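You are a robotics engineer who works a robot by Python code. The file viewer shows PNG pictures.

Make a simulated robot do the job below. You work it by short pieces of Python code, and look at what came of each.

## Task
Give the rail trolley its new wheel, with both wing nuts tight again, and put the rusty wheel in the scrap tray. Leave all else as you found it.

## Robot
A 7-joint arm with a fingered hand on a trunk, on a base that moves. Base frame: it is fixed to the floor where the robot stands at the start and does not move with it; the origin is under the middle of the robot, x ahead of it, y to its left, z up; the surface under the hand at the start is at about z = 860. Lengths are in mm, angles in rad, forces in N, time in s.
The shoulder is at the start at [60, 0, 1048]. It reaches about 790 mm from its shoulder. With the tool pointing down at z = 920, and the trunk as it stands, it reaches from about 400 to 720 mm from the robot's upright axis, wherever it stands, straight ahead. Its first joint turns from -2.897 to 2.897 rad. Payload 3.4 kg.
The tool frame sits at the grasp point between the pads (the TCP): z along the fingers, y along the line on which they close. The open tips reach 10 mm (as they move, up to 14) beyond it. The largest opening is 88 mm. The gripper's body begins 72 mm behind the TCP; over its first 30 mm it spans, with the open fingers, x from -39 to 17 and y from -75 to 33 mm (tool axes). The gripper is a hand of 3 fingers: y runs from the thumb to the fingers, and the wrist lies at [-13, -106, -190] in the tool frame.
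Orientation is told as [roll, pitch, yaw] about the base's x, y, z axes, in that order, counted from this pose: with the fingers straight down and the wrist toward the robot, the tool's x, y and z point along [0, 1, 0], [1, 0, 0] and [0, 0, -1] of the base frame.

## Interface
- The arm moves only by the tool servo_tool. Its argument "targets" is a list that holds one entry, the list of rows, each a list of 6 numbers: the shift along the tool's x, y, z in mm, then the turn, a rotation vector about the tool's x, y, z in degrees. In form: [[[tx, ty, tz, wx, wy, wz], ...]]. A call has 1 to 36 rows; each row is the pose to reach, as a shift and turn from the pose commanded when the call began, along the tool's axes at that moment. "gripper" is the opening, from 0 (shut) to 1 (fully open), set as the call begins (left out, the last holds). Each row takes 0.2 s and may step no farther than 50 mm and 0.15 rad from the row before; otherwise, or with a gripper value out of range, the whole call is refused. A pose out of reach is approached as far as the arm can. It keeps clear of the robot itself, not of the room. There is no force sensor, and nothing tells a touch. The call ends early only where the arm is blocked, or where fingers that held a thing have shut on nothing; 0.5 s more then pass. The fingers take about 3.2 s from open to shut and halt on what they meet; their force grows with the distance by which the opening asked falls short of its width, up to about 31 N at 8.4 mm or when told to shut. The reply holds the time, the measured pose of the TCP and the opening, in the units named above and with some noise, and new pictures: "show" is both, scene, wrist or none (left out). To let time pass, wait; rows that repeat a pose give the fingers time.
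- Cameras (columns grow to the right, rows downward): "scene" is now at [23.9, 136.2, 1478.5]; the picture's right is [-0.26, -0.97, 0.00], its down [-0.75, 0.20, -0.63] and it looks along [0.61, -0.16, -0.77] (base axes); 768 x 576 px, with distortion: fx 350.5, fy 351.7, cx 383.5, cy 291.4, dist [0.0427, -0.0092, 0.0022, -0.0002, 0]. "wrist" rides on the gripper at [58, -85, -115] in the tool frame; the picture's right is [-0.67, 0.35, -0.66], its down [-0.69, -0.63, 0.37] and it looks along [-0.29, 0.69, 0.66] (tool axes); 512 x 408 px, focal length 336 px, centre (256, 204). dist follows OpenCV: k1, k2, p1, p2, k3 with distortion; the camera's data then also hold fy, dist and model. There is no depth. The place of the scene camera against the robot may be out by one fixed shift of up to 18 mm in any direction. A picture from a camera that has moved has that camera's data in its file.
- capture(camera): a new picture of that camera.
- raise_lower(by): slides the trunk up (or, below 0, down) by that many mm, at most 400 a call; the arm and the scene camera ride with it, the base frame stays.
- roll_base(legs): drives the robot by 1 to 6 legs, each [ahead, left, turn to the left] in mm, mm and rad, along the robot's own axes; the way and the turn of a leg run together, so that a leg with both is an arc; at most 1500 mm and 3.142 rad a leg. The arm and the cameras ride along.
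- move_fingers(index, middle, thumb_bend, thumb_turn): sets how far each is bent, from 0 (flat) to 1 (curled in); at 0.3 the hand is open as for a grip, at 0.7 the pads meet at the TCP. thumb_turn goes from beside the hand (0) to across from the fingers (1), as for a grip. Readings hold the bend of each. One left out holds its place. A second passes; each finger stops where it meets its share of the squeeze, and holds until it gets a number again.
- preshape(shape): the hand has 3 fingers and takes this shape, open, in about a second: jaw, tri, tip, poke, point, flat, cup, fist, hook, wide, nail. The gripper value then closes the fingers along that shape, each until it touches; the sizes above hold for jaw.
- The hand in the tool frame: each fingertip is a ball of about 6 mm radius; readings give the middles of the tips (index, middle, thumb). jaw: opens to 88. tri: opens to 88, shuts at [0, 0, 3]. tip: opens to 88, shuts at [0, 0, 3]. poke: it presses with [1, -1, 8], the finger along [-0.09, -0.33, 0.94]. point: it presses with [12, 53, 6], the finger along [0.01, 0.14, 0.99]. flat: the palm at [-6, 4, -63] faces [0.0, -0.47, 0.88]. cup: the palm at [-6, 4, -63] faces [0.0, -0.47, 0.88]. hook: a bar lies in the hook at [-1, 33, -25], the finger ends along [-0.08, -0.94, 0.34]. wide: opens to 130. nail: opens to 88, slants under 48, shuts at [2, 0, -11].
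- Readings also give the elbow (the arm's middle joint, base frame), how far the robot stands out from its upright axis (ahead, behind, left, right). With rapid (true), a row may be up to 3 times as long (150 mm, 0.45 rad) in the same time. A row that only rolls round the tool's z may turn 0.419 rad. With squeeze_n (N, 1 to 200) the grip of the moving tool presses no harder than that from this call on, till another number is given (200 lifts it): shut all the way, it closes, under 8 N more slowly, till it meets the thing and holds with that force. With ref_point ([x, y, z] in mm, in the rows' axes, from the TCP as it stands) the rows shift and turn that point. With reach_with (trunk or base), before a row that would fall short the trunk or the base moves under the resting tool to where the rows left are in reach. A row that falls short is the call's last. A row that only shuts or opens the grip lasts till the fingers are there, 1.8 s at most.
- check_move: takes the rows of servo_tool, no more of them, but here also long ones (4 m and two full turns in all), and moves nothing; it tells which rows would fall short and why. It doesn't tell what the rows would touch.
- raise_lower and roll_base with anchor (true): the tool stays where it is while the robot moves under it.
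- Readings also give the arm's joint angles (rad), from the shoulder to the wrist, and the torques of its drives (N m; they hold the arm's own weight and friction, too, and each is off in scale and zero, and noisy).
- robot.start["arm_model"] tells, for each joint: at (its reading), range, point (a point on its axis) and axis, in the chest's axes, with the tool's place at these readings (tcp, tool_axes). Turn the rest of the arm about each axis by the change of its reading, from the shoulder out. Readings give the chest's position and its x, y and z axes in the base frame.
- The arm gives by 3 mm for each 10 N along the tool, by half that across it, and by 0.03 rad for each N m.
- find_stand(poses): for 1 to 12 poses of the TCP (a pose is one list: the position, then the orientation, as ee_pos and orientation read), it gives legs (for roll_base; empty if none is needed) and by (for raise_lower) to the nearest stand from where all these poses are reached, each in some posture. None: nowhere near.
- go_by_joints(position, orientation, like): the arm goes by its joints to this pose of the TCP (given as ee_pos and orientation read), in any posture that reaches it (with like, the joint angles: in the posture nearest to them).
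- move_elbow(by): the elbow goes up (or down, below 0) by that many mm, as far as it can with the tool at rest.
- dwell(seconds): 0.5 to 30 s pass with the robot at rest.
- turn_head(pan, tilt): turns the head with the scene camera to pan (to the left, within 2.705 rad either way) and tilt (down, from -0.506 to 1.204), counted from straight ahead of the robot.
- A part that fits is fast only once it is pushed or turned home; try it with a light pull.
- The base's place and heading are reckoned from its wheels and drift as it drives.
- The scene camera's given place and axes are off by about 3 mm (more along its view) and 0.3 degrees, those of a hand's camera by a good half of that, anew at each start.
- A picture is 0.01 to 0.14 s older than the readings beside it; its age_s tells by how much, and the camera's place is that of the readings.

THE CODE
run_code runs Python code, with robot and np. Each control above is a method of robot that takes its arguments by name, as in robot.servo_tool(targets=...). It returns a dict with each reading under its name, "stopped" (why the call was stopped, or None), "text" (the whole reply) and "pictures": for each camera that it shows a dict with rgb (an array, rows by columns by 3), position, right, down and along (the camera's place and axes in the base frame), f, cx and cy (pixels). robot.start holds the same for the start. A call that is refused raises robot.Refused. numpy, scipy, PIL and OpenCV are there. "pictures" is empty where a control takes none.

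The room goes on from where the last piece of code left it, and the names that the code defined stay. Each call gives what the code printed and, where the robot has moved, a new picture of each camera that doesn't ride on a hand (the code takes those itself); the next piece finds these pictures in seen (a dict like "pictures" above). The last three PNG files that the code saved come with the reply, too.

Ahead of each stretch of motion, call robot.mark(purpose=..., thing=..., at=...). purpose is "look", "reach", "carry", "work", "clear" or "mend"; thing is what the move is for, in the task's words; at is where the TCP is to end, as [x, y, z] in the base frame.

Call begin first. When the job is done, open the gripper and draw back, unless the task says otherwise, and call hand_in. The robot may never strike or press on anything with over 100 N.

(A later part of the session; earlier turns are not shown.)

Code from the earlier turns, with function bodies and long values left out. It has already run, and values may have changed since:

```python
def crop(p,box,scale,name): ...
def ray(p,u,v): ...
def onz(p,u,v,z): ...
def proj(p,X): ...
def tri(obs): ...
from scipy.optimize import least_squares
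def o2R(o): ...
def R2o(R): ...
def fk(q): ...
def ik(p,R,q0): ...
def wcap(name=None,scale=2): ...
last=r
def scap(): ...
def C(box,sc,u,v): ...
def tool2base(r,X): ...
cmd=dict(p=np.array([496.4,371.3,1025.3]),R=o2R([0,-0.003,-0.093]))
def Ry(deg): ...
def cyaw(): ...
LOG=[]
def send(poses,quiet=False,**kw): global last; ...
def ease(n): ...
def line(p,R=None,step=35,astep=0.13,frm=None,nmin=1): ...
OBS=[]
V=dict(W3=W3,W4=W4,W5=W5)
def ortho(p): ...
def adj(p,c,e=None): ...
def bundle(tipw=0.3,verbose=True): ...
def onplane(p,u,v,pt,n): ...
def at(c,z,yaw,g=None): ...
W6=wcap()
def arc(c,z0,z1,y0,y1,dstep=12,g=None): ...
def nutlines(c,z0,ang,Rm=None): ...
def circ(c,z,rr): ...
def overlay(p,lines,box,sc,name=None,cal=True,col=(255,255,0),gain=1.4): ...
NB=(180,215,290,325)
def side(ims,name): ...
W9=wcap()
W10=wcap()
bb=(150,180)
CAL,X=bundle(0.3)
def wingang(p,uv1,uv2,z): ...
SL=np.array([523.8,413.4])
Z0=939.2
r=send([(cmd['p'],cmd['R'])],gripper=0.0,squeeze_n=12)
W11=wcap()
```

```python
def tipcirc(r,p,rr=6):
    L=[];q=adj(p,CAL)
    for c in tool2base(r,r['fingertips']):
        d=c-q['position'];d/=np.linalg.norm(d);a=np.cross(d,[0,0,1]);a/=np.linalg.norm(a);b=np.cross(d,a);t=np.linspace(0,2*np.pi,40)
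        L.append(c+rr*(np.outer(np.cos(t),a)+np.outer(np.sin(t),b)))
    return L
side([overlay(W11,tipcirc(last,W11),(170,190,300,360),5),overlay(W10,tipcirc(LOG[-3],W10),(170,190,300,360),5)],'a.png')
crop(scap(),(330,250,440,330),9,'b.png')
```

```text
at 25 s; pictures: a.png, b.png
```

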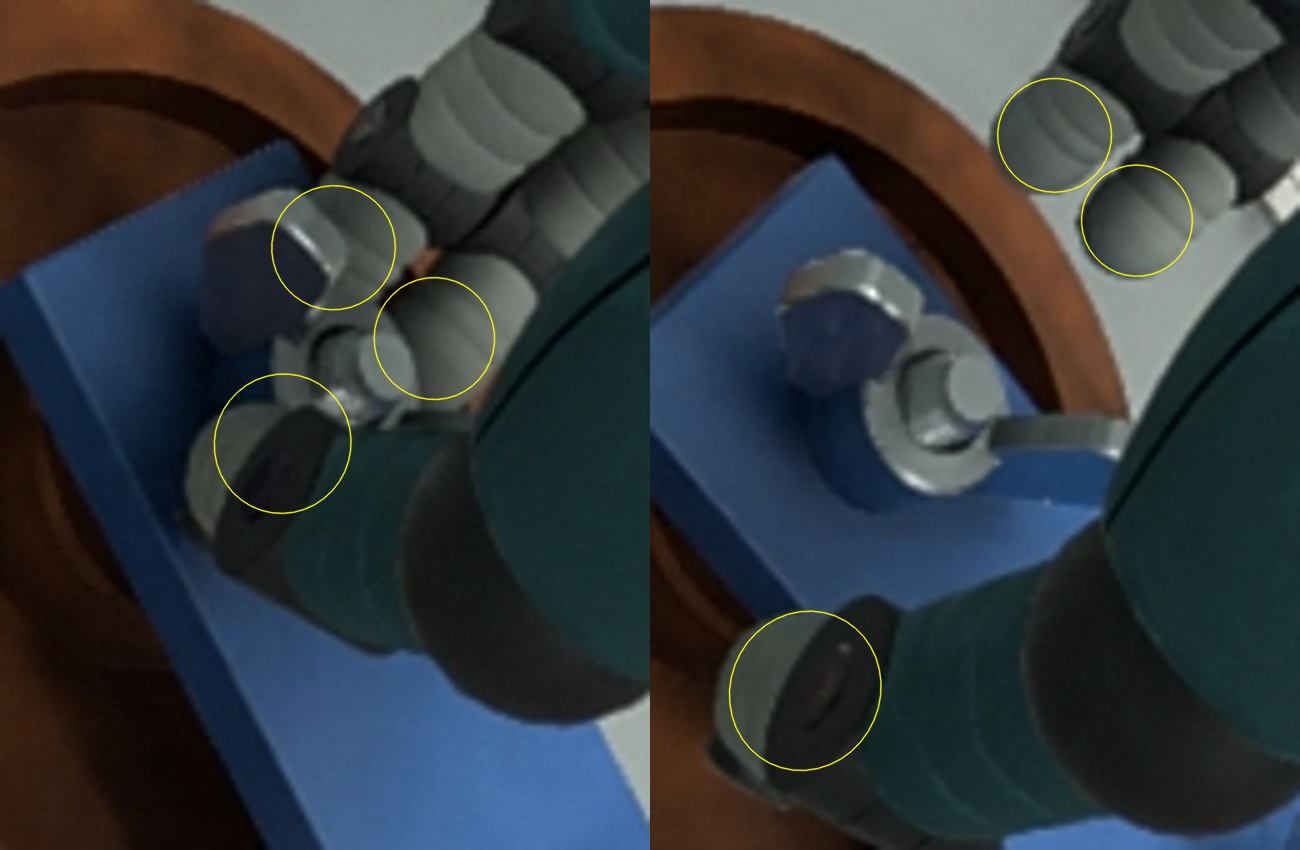

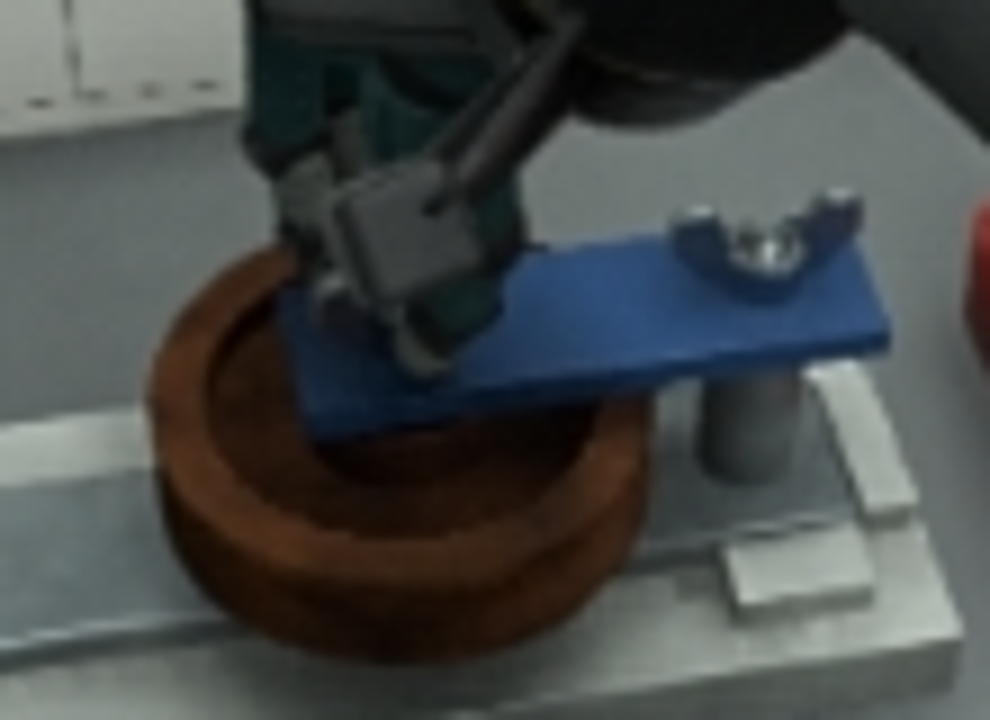

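```python
robot.mark(purpose='work',thing='wing nut',at=[523.8,413.4,951])
G=np.array([-1.2,0.3,0])
r=send(arc(SL,950.2,951.0,19,90,dstep=16))
print(r['text'])
W12=wcap()
overlay(W12,nutlines(SL,Z0,88)+[circ(SL,955.1,3)],(150,180,330,360),6,'a.png');
```

```text
t 27.2 pos [522.3, 412.7, 950.9] yaw 90.0 dp [-0.3 -0.4 -0.1] dr [-0.11  0.23 -0.05] open 13.8 tq [0.34, -12.38, 1.22, -3.37, 0.35, -0.23, -0.1]
time_s: 27.2
ee_pos: [522.3, 412.7, 950.9]
orientation: [0.004, 0.002, 1.57]
opening: 13.8
shape: jaw
bend: [0.66, 0.67, 0.65, 1.0]
fingertips: [[5.3, 11.0, 3.5], [-9.0, 11.5, 1.8], [1.4, -11.0, 2.0]]
joint angles: [0.276, 0.443, 0.264, 1.337, 0.527, 1.482, -1.77]
joint torques: [0.34, -12.38, 1.22, -3.37, 0.35, -0.23, -0.1]
elbow: [227.8, 344.0, 1166.6]
joints allow a turn about the tool's z of: [3.84, -0.698]
trunk travel left (down, up): [-421.0, 169.0]
robot x, y, heading: [30.1, 392.4, -0.095]
stands out: [551.0, 245.0, 261.0, 260.0]
chest position: [31.7, 393.5, 946.7]
chest axes: [[0.9955, -0.0943, 0.0004], [0.0943, 0.9955, -0.0004], [-0.0003, 0.0005, 1.0]]
head pan, tilt: [-0.201, 0.799]
at 27 s; pictures: scene, a.png
```

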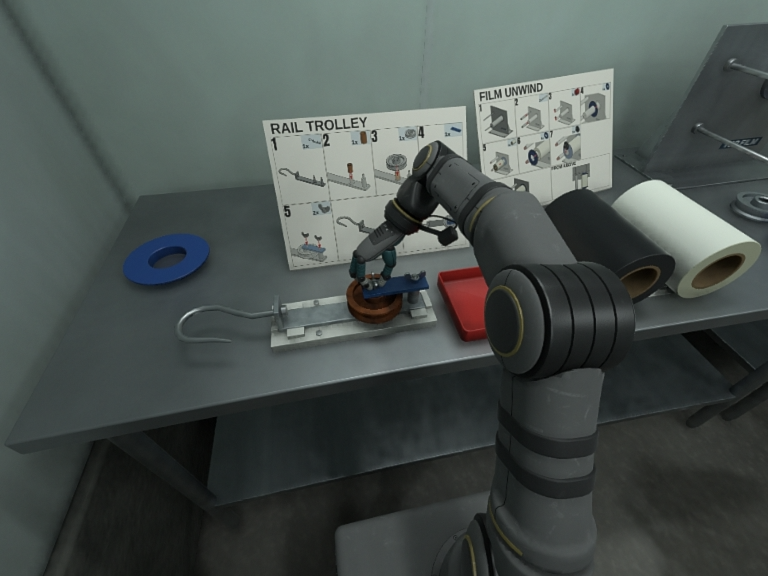

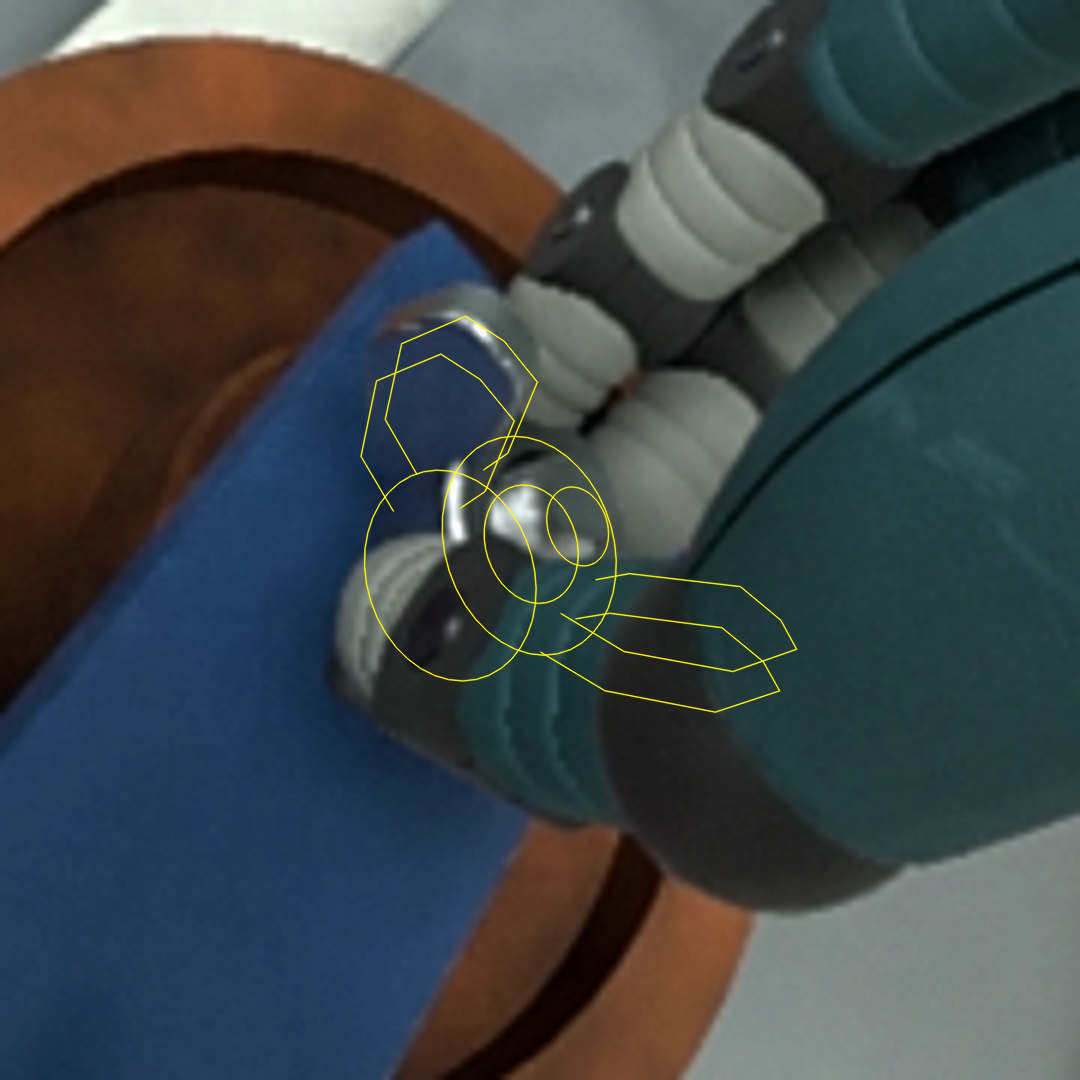

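```python
r=send([(cmd['p'],cmd['R'])],gripper=0.56)
W13=wcap()
r=send(arc(SL,953,953.5,90,-90,dstep=21))
print(r['text'])
W14=wcap()
side([overlay(W13,nutlines(SL,Z0,88)+[circ(SL,955.1,3)],NB,6),overlay(W14,nutlines(SL,Z0,88)+[circ(SL,955.1,3)],NB,6)],'a.png')
crop(W13,(150,180,330,360),6,'b.png');crop(W14,(150,180,330,360),6,'c.png')
```

```text
t 28.8 pos [522.7, 412.7, 950.5] yaw 90.0 dp [ 0.1 -0.4 -0.5] dr [-0.11  0.23  0.01] open 48.9 tq [0.18, -13.55, 0.99, -2.97, 0.45, -0.01, 0.01]
Traceback (most recent call last):
  File "code22", line 4, in <module>
    r=send(arc(SL,953,953.5,90,-90,dstep=21))
  File "code10", line 11, in send
    r=robot.servo_tool(targets=[rows],**kw); last=r; LOG.append(r)
Refused: row 1 steps farther than a row can; nothing moved
at 29 s; pictures: scene
```

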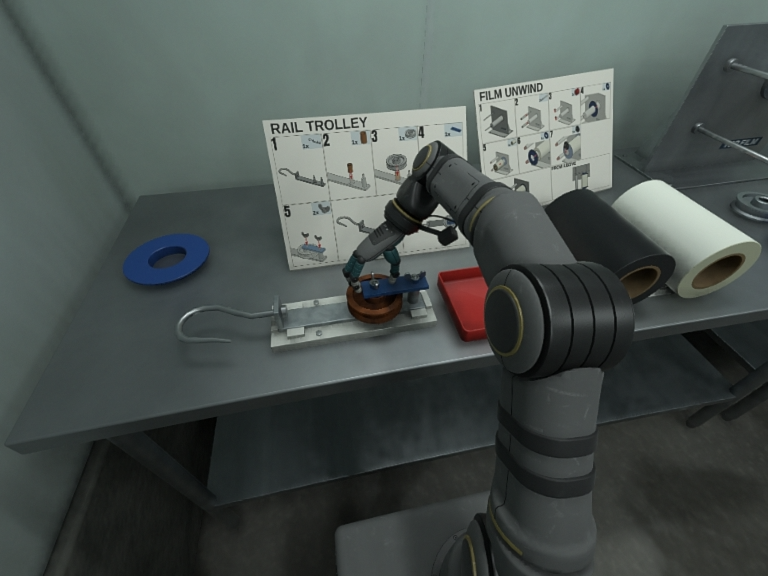

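```python
ps=[at(SL,952.5,85)]+arc(SL,952.5,953,85,-90,dstep=20)
r=send(ps)
print(r['text'])
W14=wcap()
side([overlay(W13,nutlines(SL,Z0,88)+[circ(SL,955.1,3)],NB,6),overlay(W14,nutlines(SL,Z0,88)+[circ(SL,955.1,3)],NB,6)],'a.png')
crop(W13,(150,180,330,360),6,'b.png');crop(W14,(150,180,330,360),6,'c.png')
```

```text
t 31.8 pos [524.6, 413.8, 952.3] yaw -90.1 dp [-0.4  0.1 -0.7] dr [-0.11  0.17 -0.07] open 48.9 tq [0.38, -13.2, 0.68, -2.82, -0.54, -0.05, 0.03]
time_s: 31.8
ee_pos: [524.6, 413.8, 952.3]
orientation: [-0.003, -0.002, -1.572]
opening: 48.9
shape: jaw
bend: [0.48, 0.48, 0.48, 1.0]
fingertips: [[5.4, 31.0, 3.2], [-9.8, 31.0, 3.0], [0.4, -30.8, 2.2]]
joint angles: [-0.117, 0.41, 0.375, 1.395, -0.74, 1.641, 2.014]
joint torques: [0.38, -13.2, 0.68, -2.82, -0.54, -0.05, 0.03]
elbow: [225.4, 403.8, 1171.0]
joints allow a turn about the tool's z of: [0.524, -3.84]
trunk travel left (down, up): [-421.0, 169.0]
robot x, y, heading: [30.1, 392.4, -0.095]
stands out: [556.0, 245.0, 261.0, 260.0]
chest position: [31.9, 393.7, 946.7]
chest axes: [[0.9955, -0.0943, 0.0002], [0.0943, 0.9955, -0.0008], [-0.0001, 0.0008, 1.0]]
head pan, tilt: [-0.201, 0.799]
at 32 s; pictures: scene, a.png, b.png, c.png
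```

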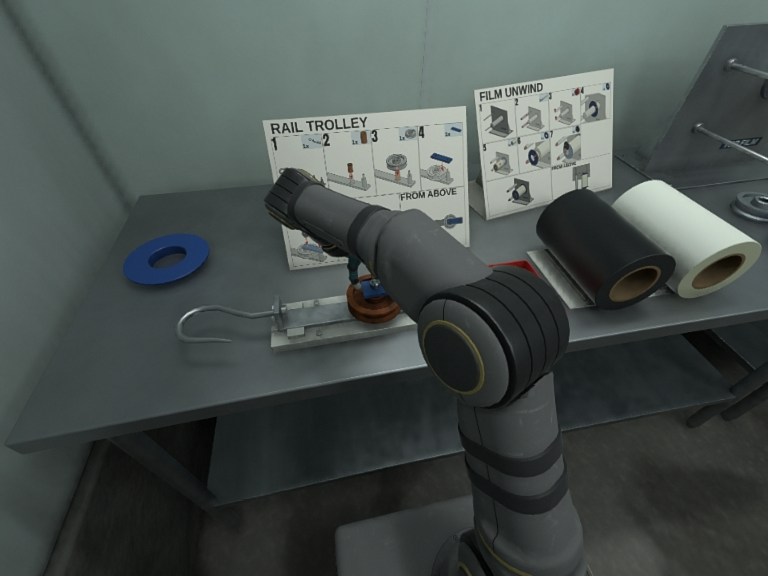

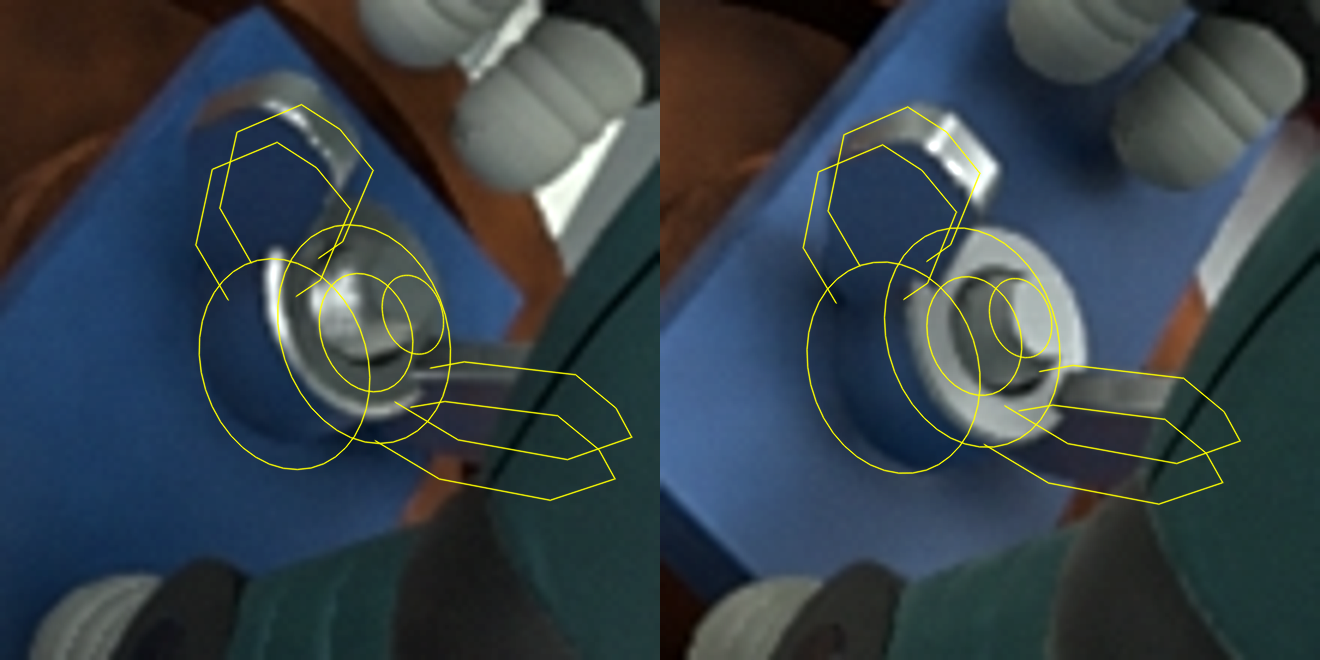

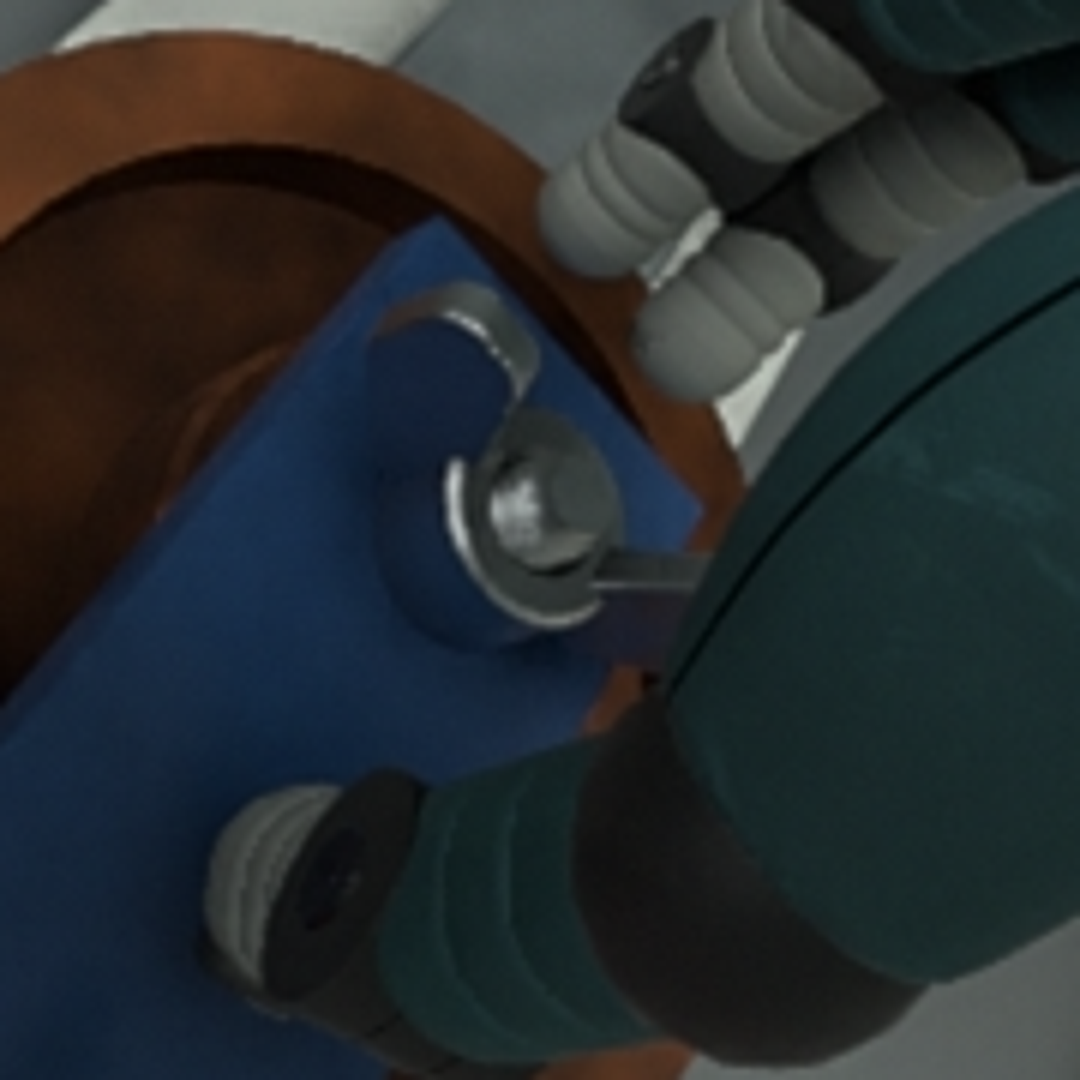

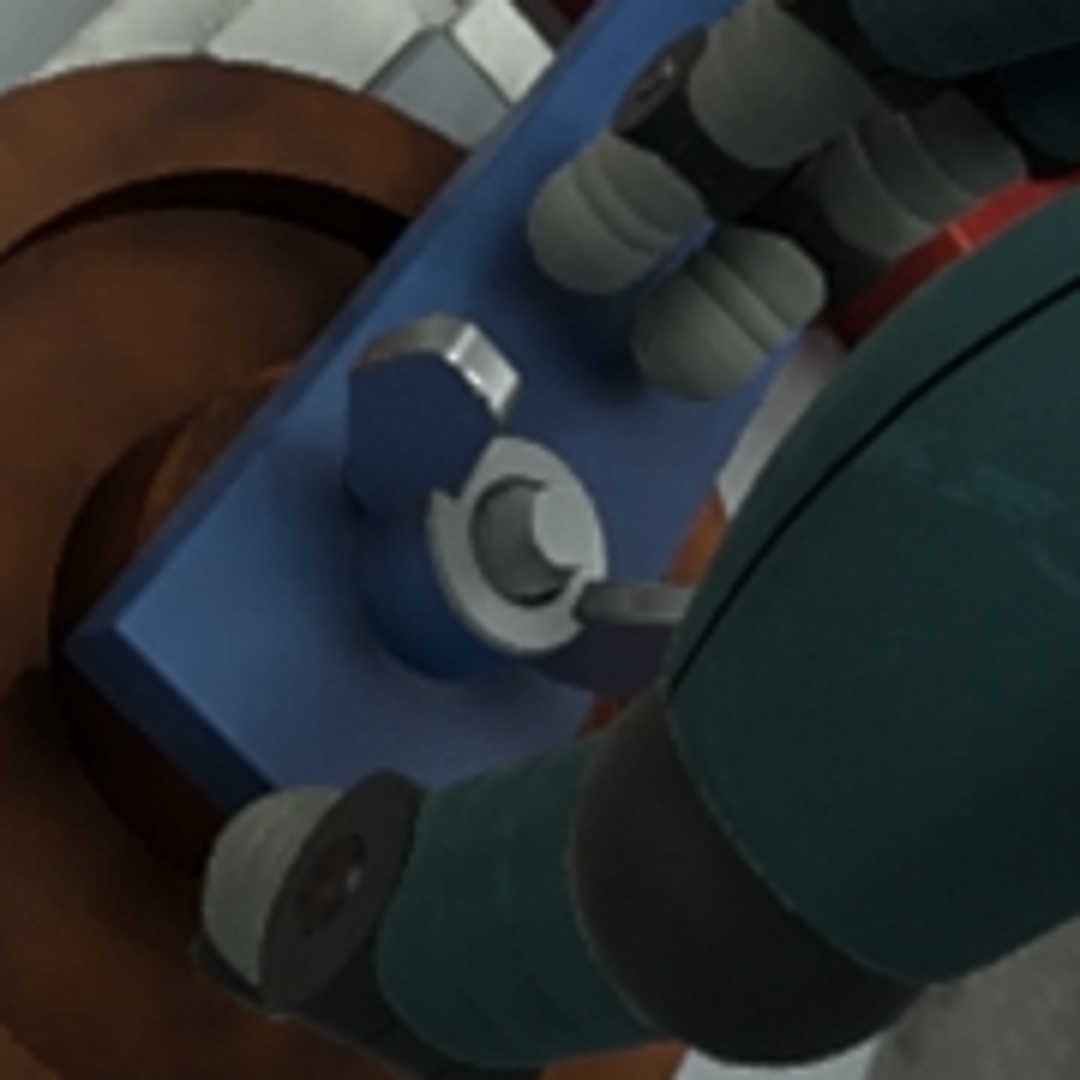

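```python
def tric(*obs): return tri([(adj(p,CAL),*uv) for p,uv in obs])
print(tric((W13,C(bb,6,535,520)),(W14,C(bb,6,518,545))),tric((W13,C(bb,6,578,503)),(W14,C(bb,6,560,529))),tric((W13,C(bb,6,703,513)),(W14,C(bb,6,115,627))))
SL=np.array([522.7,413.9])
hold=lambda: [(cmd['p'],cmd['R'])]
robot.mark(purpose='work',thing='wing nut',at=[522.7,413.9,952.5])
r=send([at(SL,950.5,-90)],gripper=0.0,squeeze_n=10)
if r['opening']>19: r=send(hold())
W15=wcap()
r=send(arc(SL,950.5,952.7,-90,90,dstep=18))
W16=wcap()
side([overlay(W15,[circ(SL,955.1,3)],NB,6),overlay(W16,[circ(SL,955.1,3)],NB,6)],'a.png')
```

```text
(array([522.052, 413.041, 950.574]), [0.5943920555054921, 0.5943920555055415]) (array([522.076, 413.082, 955.717]), [0.601749831346911, 0.6017498313468304]) (array([542.06 , 433.829, 939.92 ]), [0.6724937028704044, 0.6724937028704242])
t 32.6 pos [525.0, 414.8, 950.5] yaw -90.0 dp [1.1 0.6 0. ] dr [-0.11  0.17 -0.01] open 34.9 tq [0.32, -13.25, 0.99, -2.62, -0.32, -0.08, -0.02]
t 33.7 pos [523.5, 414.4, 951.7] yaw -90.0 dp [-0.4  0.2  1.2] dr [ 0.    0.17 -0.01] open 9.1 tq [0.13, -11.34, 0.84, -2.7, -0.3, 0.05, -0.03]
t 36.9 pos [522.7, 413.3, 952.2] yaw 89.8 dp [ 1.2 -0.3 -0.5] dr [ 0.06  0.17 -0.22] open 10.3 tq [0.39, -14.1, 0.99, -3.53, 0.41, 0.34, 0.0]
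at 37 s; pictures: scene, a.png
```

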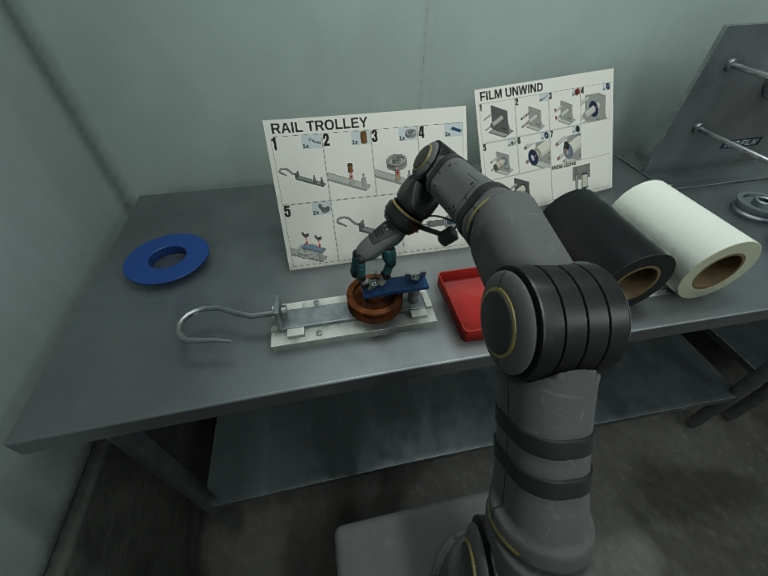

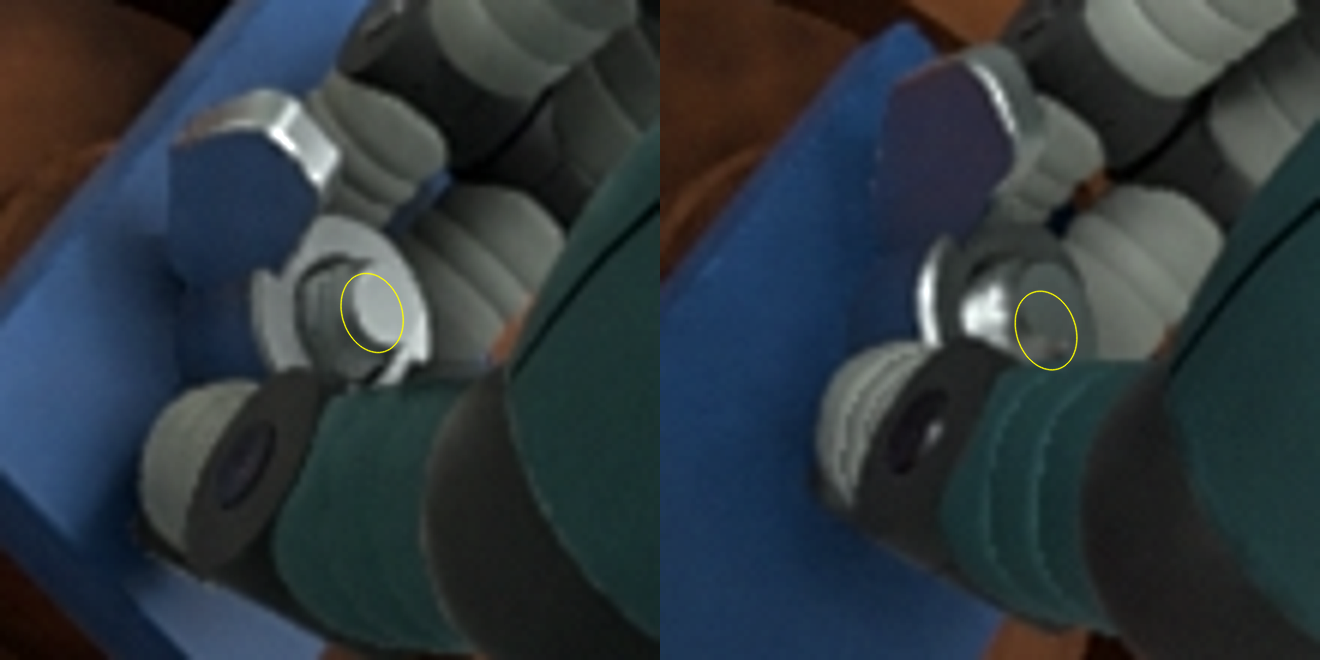

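```python
SL=np.array([522.3,413.6])
def swing(c,z,y0,y1,z1=None,op=0.56):
    sg=np.sign(y1-y0)
    r=send(hold(),gripper=op,quiet=True); w=wcap()
    ps=[at(c,z,y0+5*sg)]+arc(c,z,z,y0+5*sg,y1-5*sg,dstep=20)+[at(c,z if z1 is None else z1,y1)]
    r=send(ps); return w,wcap()
W17,W18=swing(SL,953.5,90,-95,z1=951.5)
side([overlay(W17,nutlines(SL,Z0+1.5,75)+[circ(SL,955.4,3)],NB,6),overlay(W18,nutlines(SL,Z0+1.5,75)+[circ(SL,955.4,3)],NB,6)],'a.png')
crop(W18,(150,180,330,360),6,'c.png')
```

```text
t 41.6 pos [522.9, 413.0, 950.6] yaw -95.1 dp [-0.6 -0.8 -0.9] dr [-0.12 -0.05 -0.05] open 47.6 tq [-0.25, -13.01, 0.66, -3.2, -0.71, 0.09, 0.04]
at 42 s; pictures: scene, a.png, c.png
```

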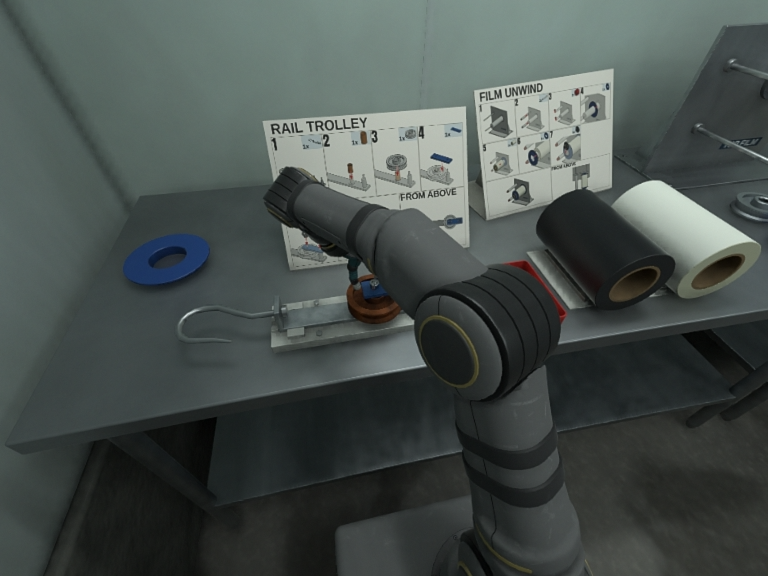

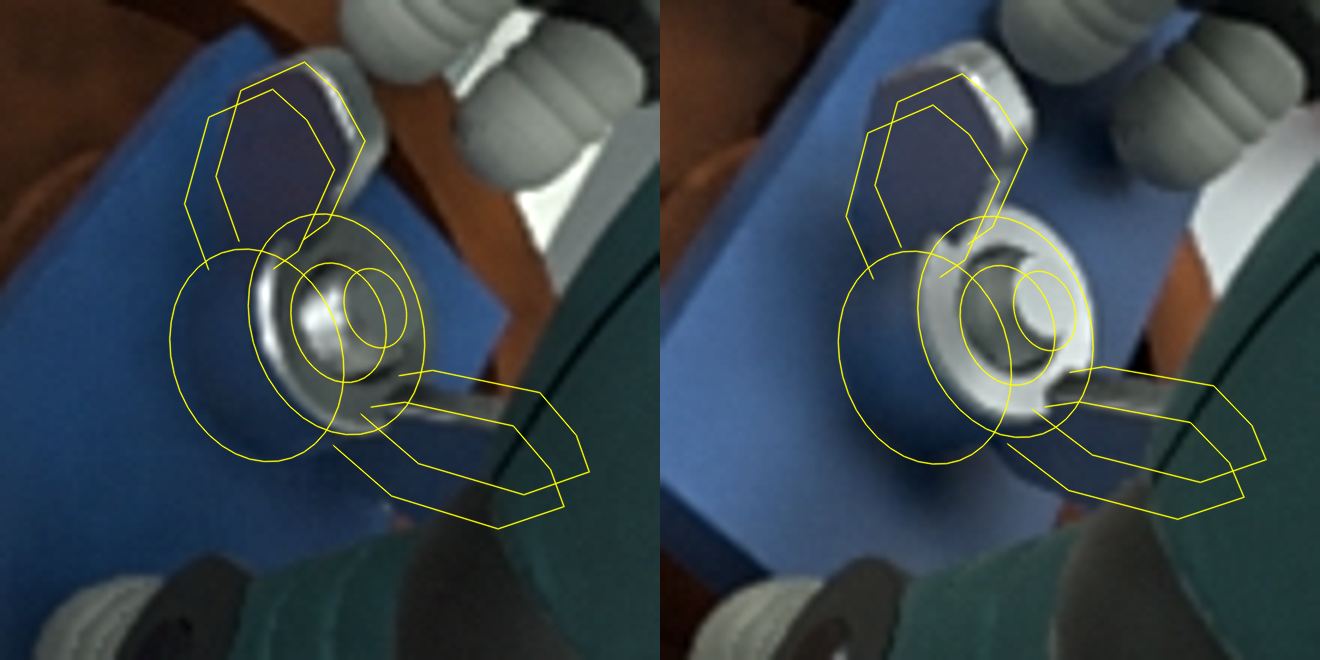

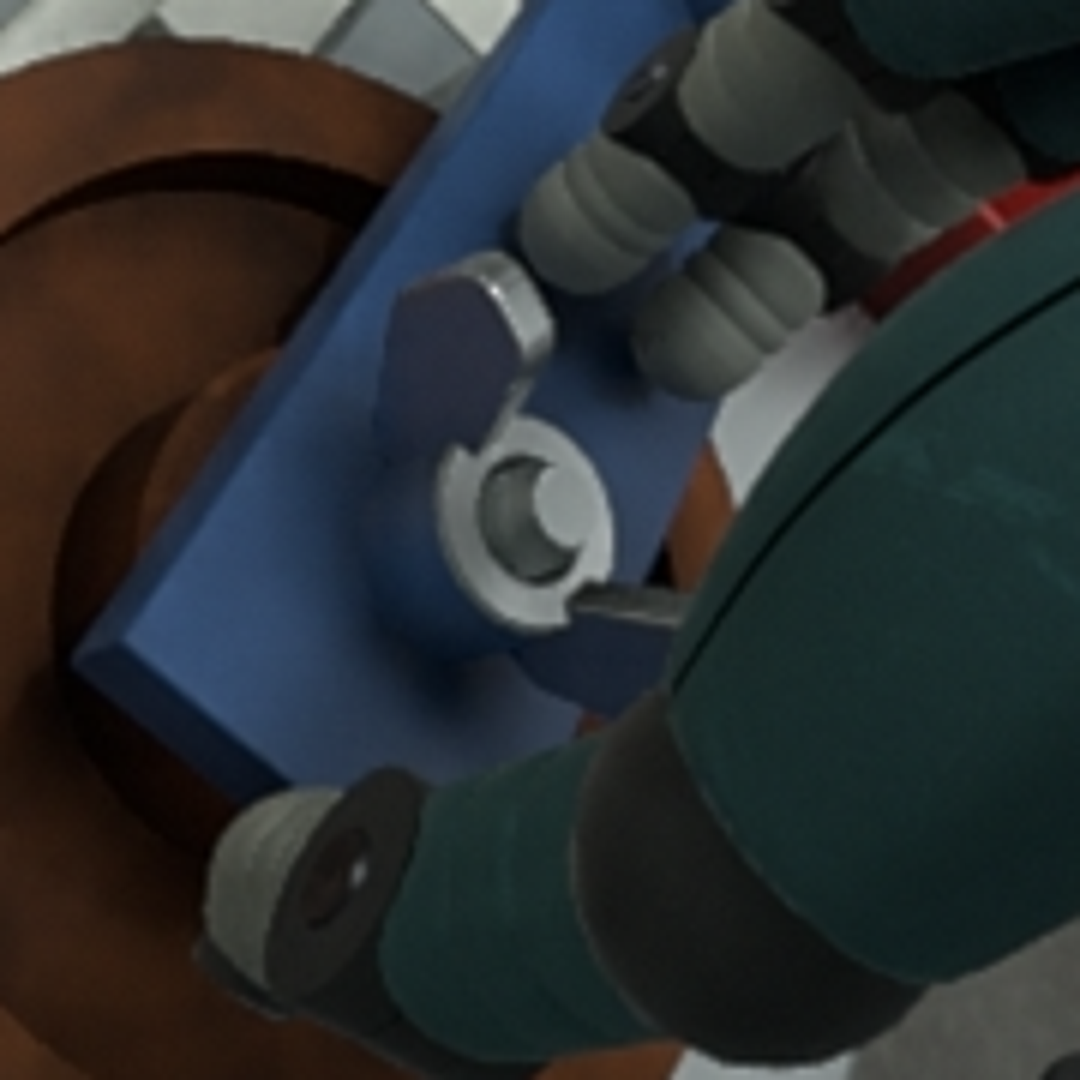

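```python
r=send(hold(),gripper=0.0,squeeze_n=14);print(r['fingertips'])
W19=wcap()
r=send(arc(SL,951.2,951.8,-95,85,dstep=18)+[at(SL,954,90)]);print(r['fingertips'])
W20=wcap()
side([overlay(W19,[],NB,6),overlay(W20,[],NB,6)],'a.png')
```

```text
t 44.1 pos [523.3, 412.8, 950.6] yaw -94.9 dp [-0.2 -1.  -0.9] dr [-0.23 -0.04  0.06] open 7.4 tq [-0.29, -13.69, 1.41, -2.62, -0.09, 0.22, -0.01]
[[6.1, 8.6, 3.7], [-8.6, 7.7, 3.3], [-0.3, -12.3, 2.2]]
t 47.5 pos [522.1, 414.3, 951.3] yaw 90.2 dp [ 1.   1.  -2.7] dr [-0.    0.17  0.18] open 7.2 tq [1.12, -14.31, 0.22, -3.86, 0.12, 0.12, 0.0]
[[4.3, 9.1, 4.5], [-10.3, 7.7, 3.5], [-0.3, -12.3, 2.2]]
at 47 s; pictures: scene, a.png
```

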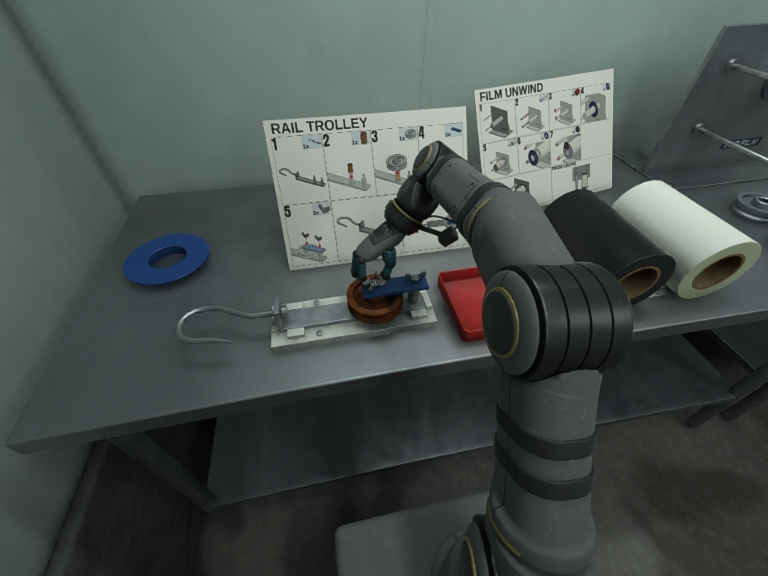

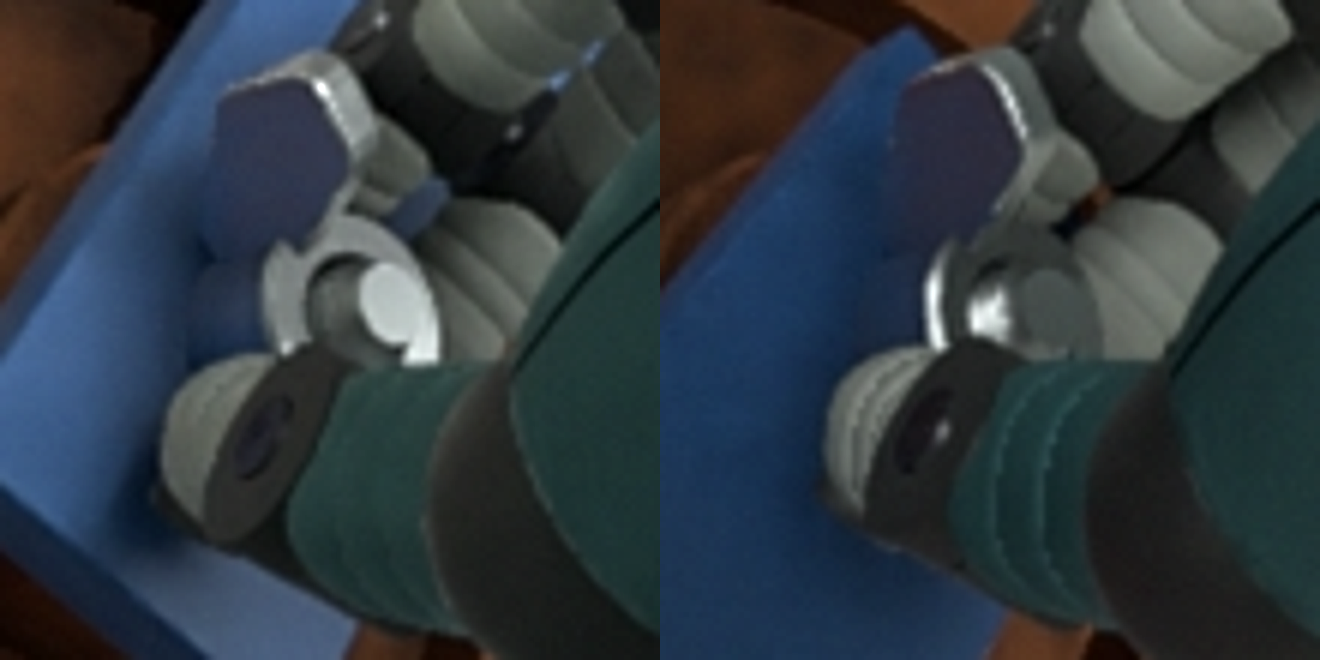

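```python
TH=np.array([0.3,-31,0])
def spin(c,z0,z1,a0,a1,yaw,rad=15.5,step=28):
    n=int(np.ceil(abs(a1-a0)/step)); out=[]
    for t in np.arange(1,n+1)/n:
        a=np.radians(a0+(a1-a0)*t)
        out.append(at(np.array(c)+rad*np.array([np.cos(a),np.sin(a)]),z0+(z1-z0)*t,yaw,TH))
    return out
robot.mark(purpose='work',thing='wing nut',at=[537,439,962])
r=send(hold(),gripper=0.56);print(r['fingertips'])
W21=wcap()
ps=[at(SL+[0,-24],958,90,TH),at(SL+[0,-16],961,90,TH)]+spin(SL,961,962,-90,340,90)
r=send(ps);print(r['fingertips'])
W22=wcap()
SB=(130,270,240,380)
side([overlay(W21,nutlines(SL,941.1,73)+[circ(SL,955.4,3)],NB,6),overlay(W22,[circ(SL,955.4,3)],SB,6)],'a.png')
```

```text
t 49.0 pos [521.2, 413.0, 954.0] yaw 90.1 dp [ 0.1 -0.3  0. ] dr [-0.11  0.17  0.07] open 47.3 tq [0.18, -13.28, 0.79, -3.04, 0.44, 0.0, 0.02]
[[4.9, 30.8, 3.4], [-9.4, 31.7, 3.4], [0.4, -30.8, 2.2]]
t 53.2 pos [538.2, 438.9, 961.0] yaw 89.7 dp [ 1.  -0.4 -1. ] dr [-0.17  0.06 -0.27] open 51.5 tq [-0.93, -13.42, 1.72, -3.43, 0.9, -0.28, -0.03]
[[4.9, 30.8, 3.4], [-9.4, 31.7, 3.4], [-1.4, -34.8, 2.4]]
at 54 s; pictures: scene, a.png
```

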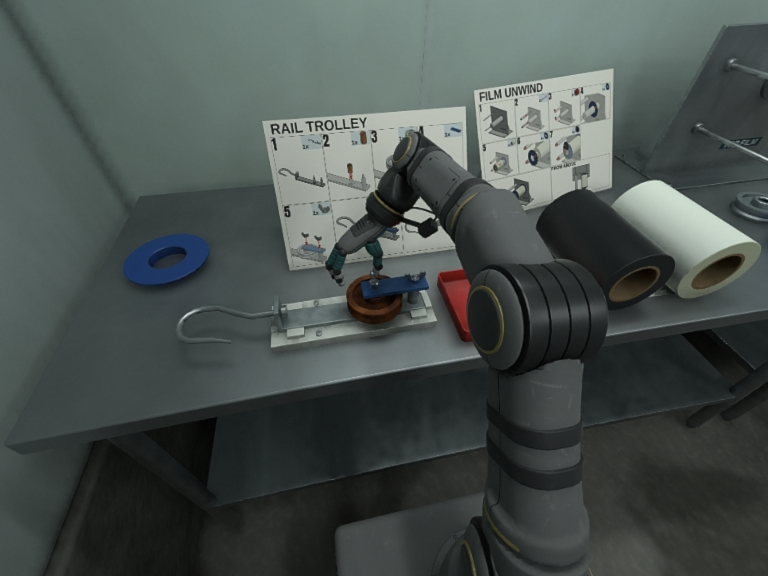

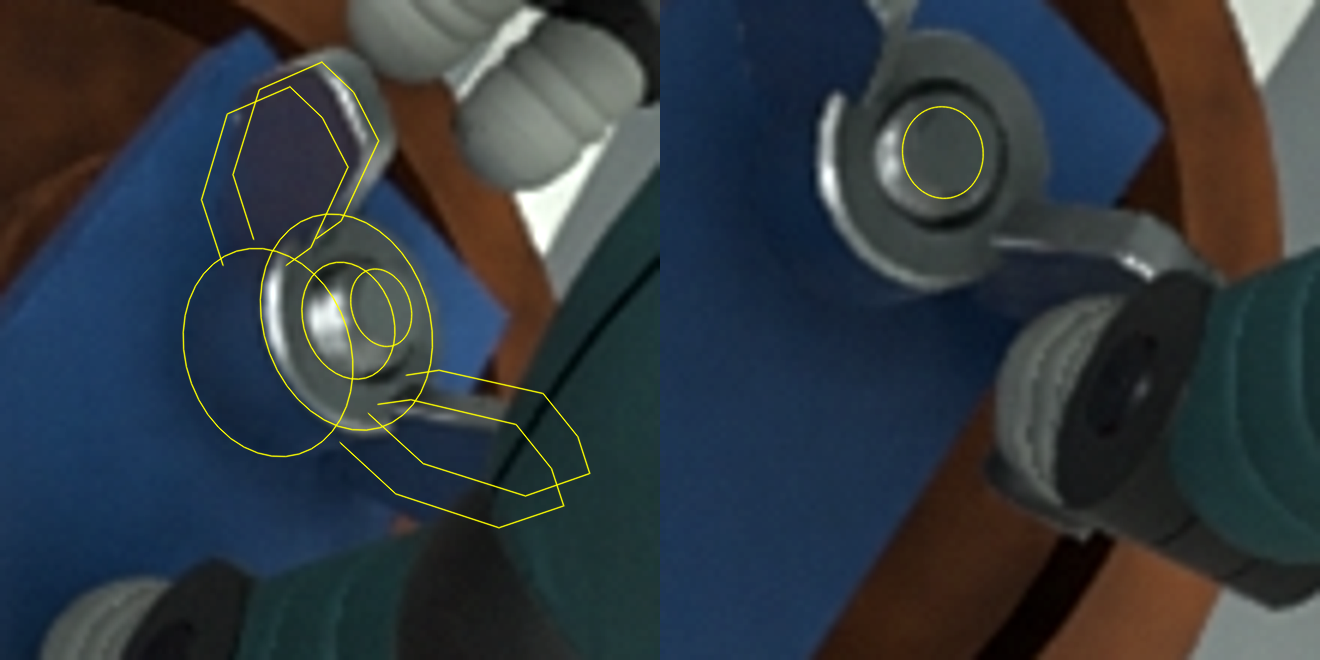

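```python
ZS=955.4
def below(p,stud,boss):
    q=adj(p,CAL);S=onz(q,*stud,ZS)
    r=least_squares(lambda d: proj(q,S-[0,0,d[0]])[0]-boss,[3.])
    return S.round(1),r.x.round(2),r.fun.round(2)
print(below(W9,C(bb,6,493,537),C(bb,6,449,553)),below(W14,C(bb,6,560,529),C(bb,6,518,545)),below(W18,C(bb,6,563,508),C(bb,6,526,523)),below(W22,C(SB,6,288,150),C(SB,6,272,160)),sep='\n')
B2=(130,250,230,350)
side([overlay(W22,[],B2,7,gain=2),overlay(W22,nutlines(SL,942.5,88)+tipcirc(last,W22),B2,7,gain=2)],'a.png')
```

```text
(array([523.9, 414.4, 955.4]), array([5.58]), array([0.06, 0.15]))
(array([522.4, 412.5, 955.4]), array([5.1]), array([-0.  , -0.01]))
(array([522.8, 412.8, 955.4]), array([4.47]), array([-0.03, -0.08]))
(array([522.5, 413.9, 955.4]), array([2.34]), array([-0.22, -0.61]))
at 54 s; pictures: a.png
```

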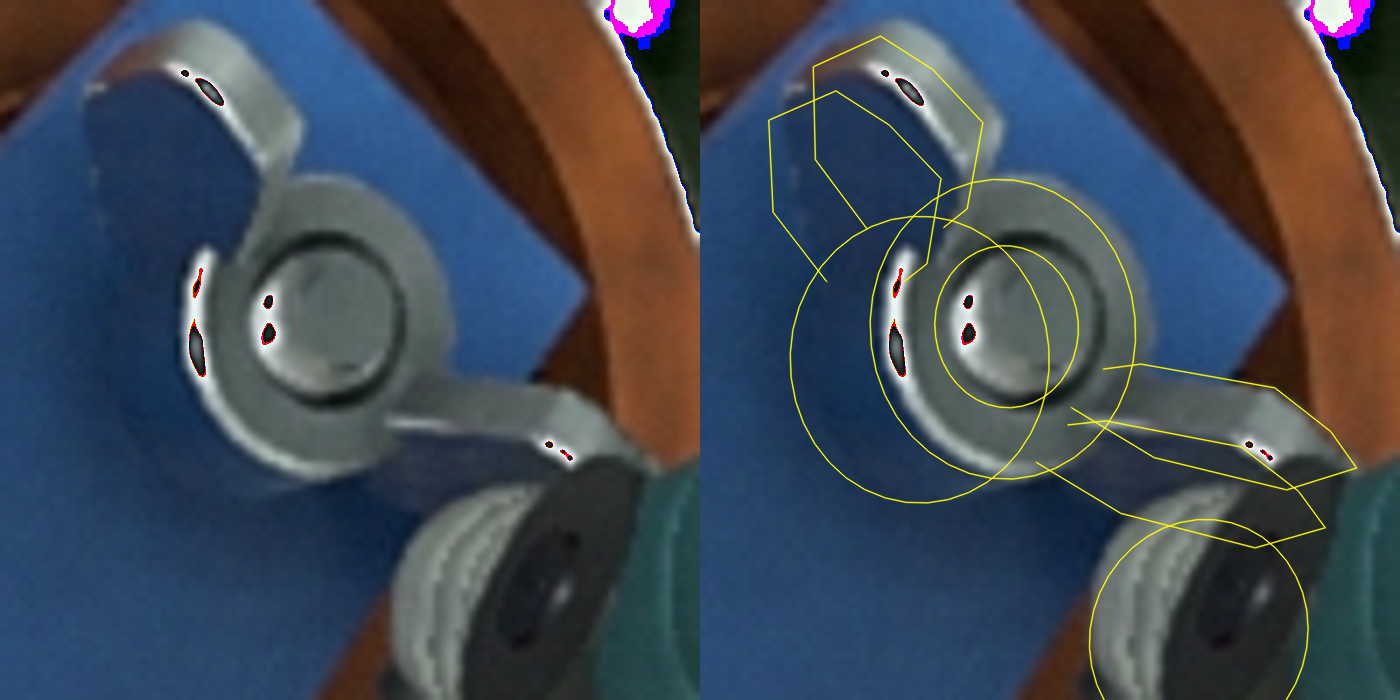

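```python
r=send(spin(SL,962.5,964,340,700,90,rad=14.5));print(r['fingertips'])
W23=wcap()
side([overlay(W23,[],B2,7,gain=1.8),overlay(W23,nutlines(SL,945,88)+[circ(SL,955.4,3)],B2,7,gain=1.8)],'a.png')
crop(scap(),(330,250,440,330),9,'b.png')
```

```text
t 57.0 pos [536.7, 439.1, 962.3] yaw 89.7 dp [ 0.5 -0.5 -1.7] dr [-0.29  0.06 -0.27] open 52.5 tq [-0.58, -13.31, 1.75, -3.3, 0.97, -0.3, -0.09]
[[4.9, 30.8, 3.4], [-9.4, 31.7, 3.4], [-0.1, -35.6, 2.6]]
at 58 s; pictures: scene, a.png, b.png
```

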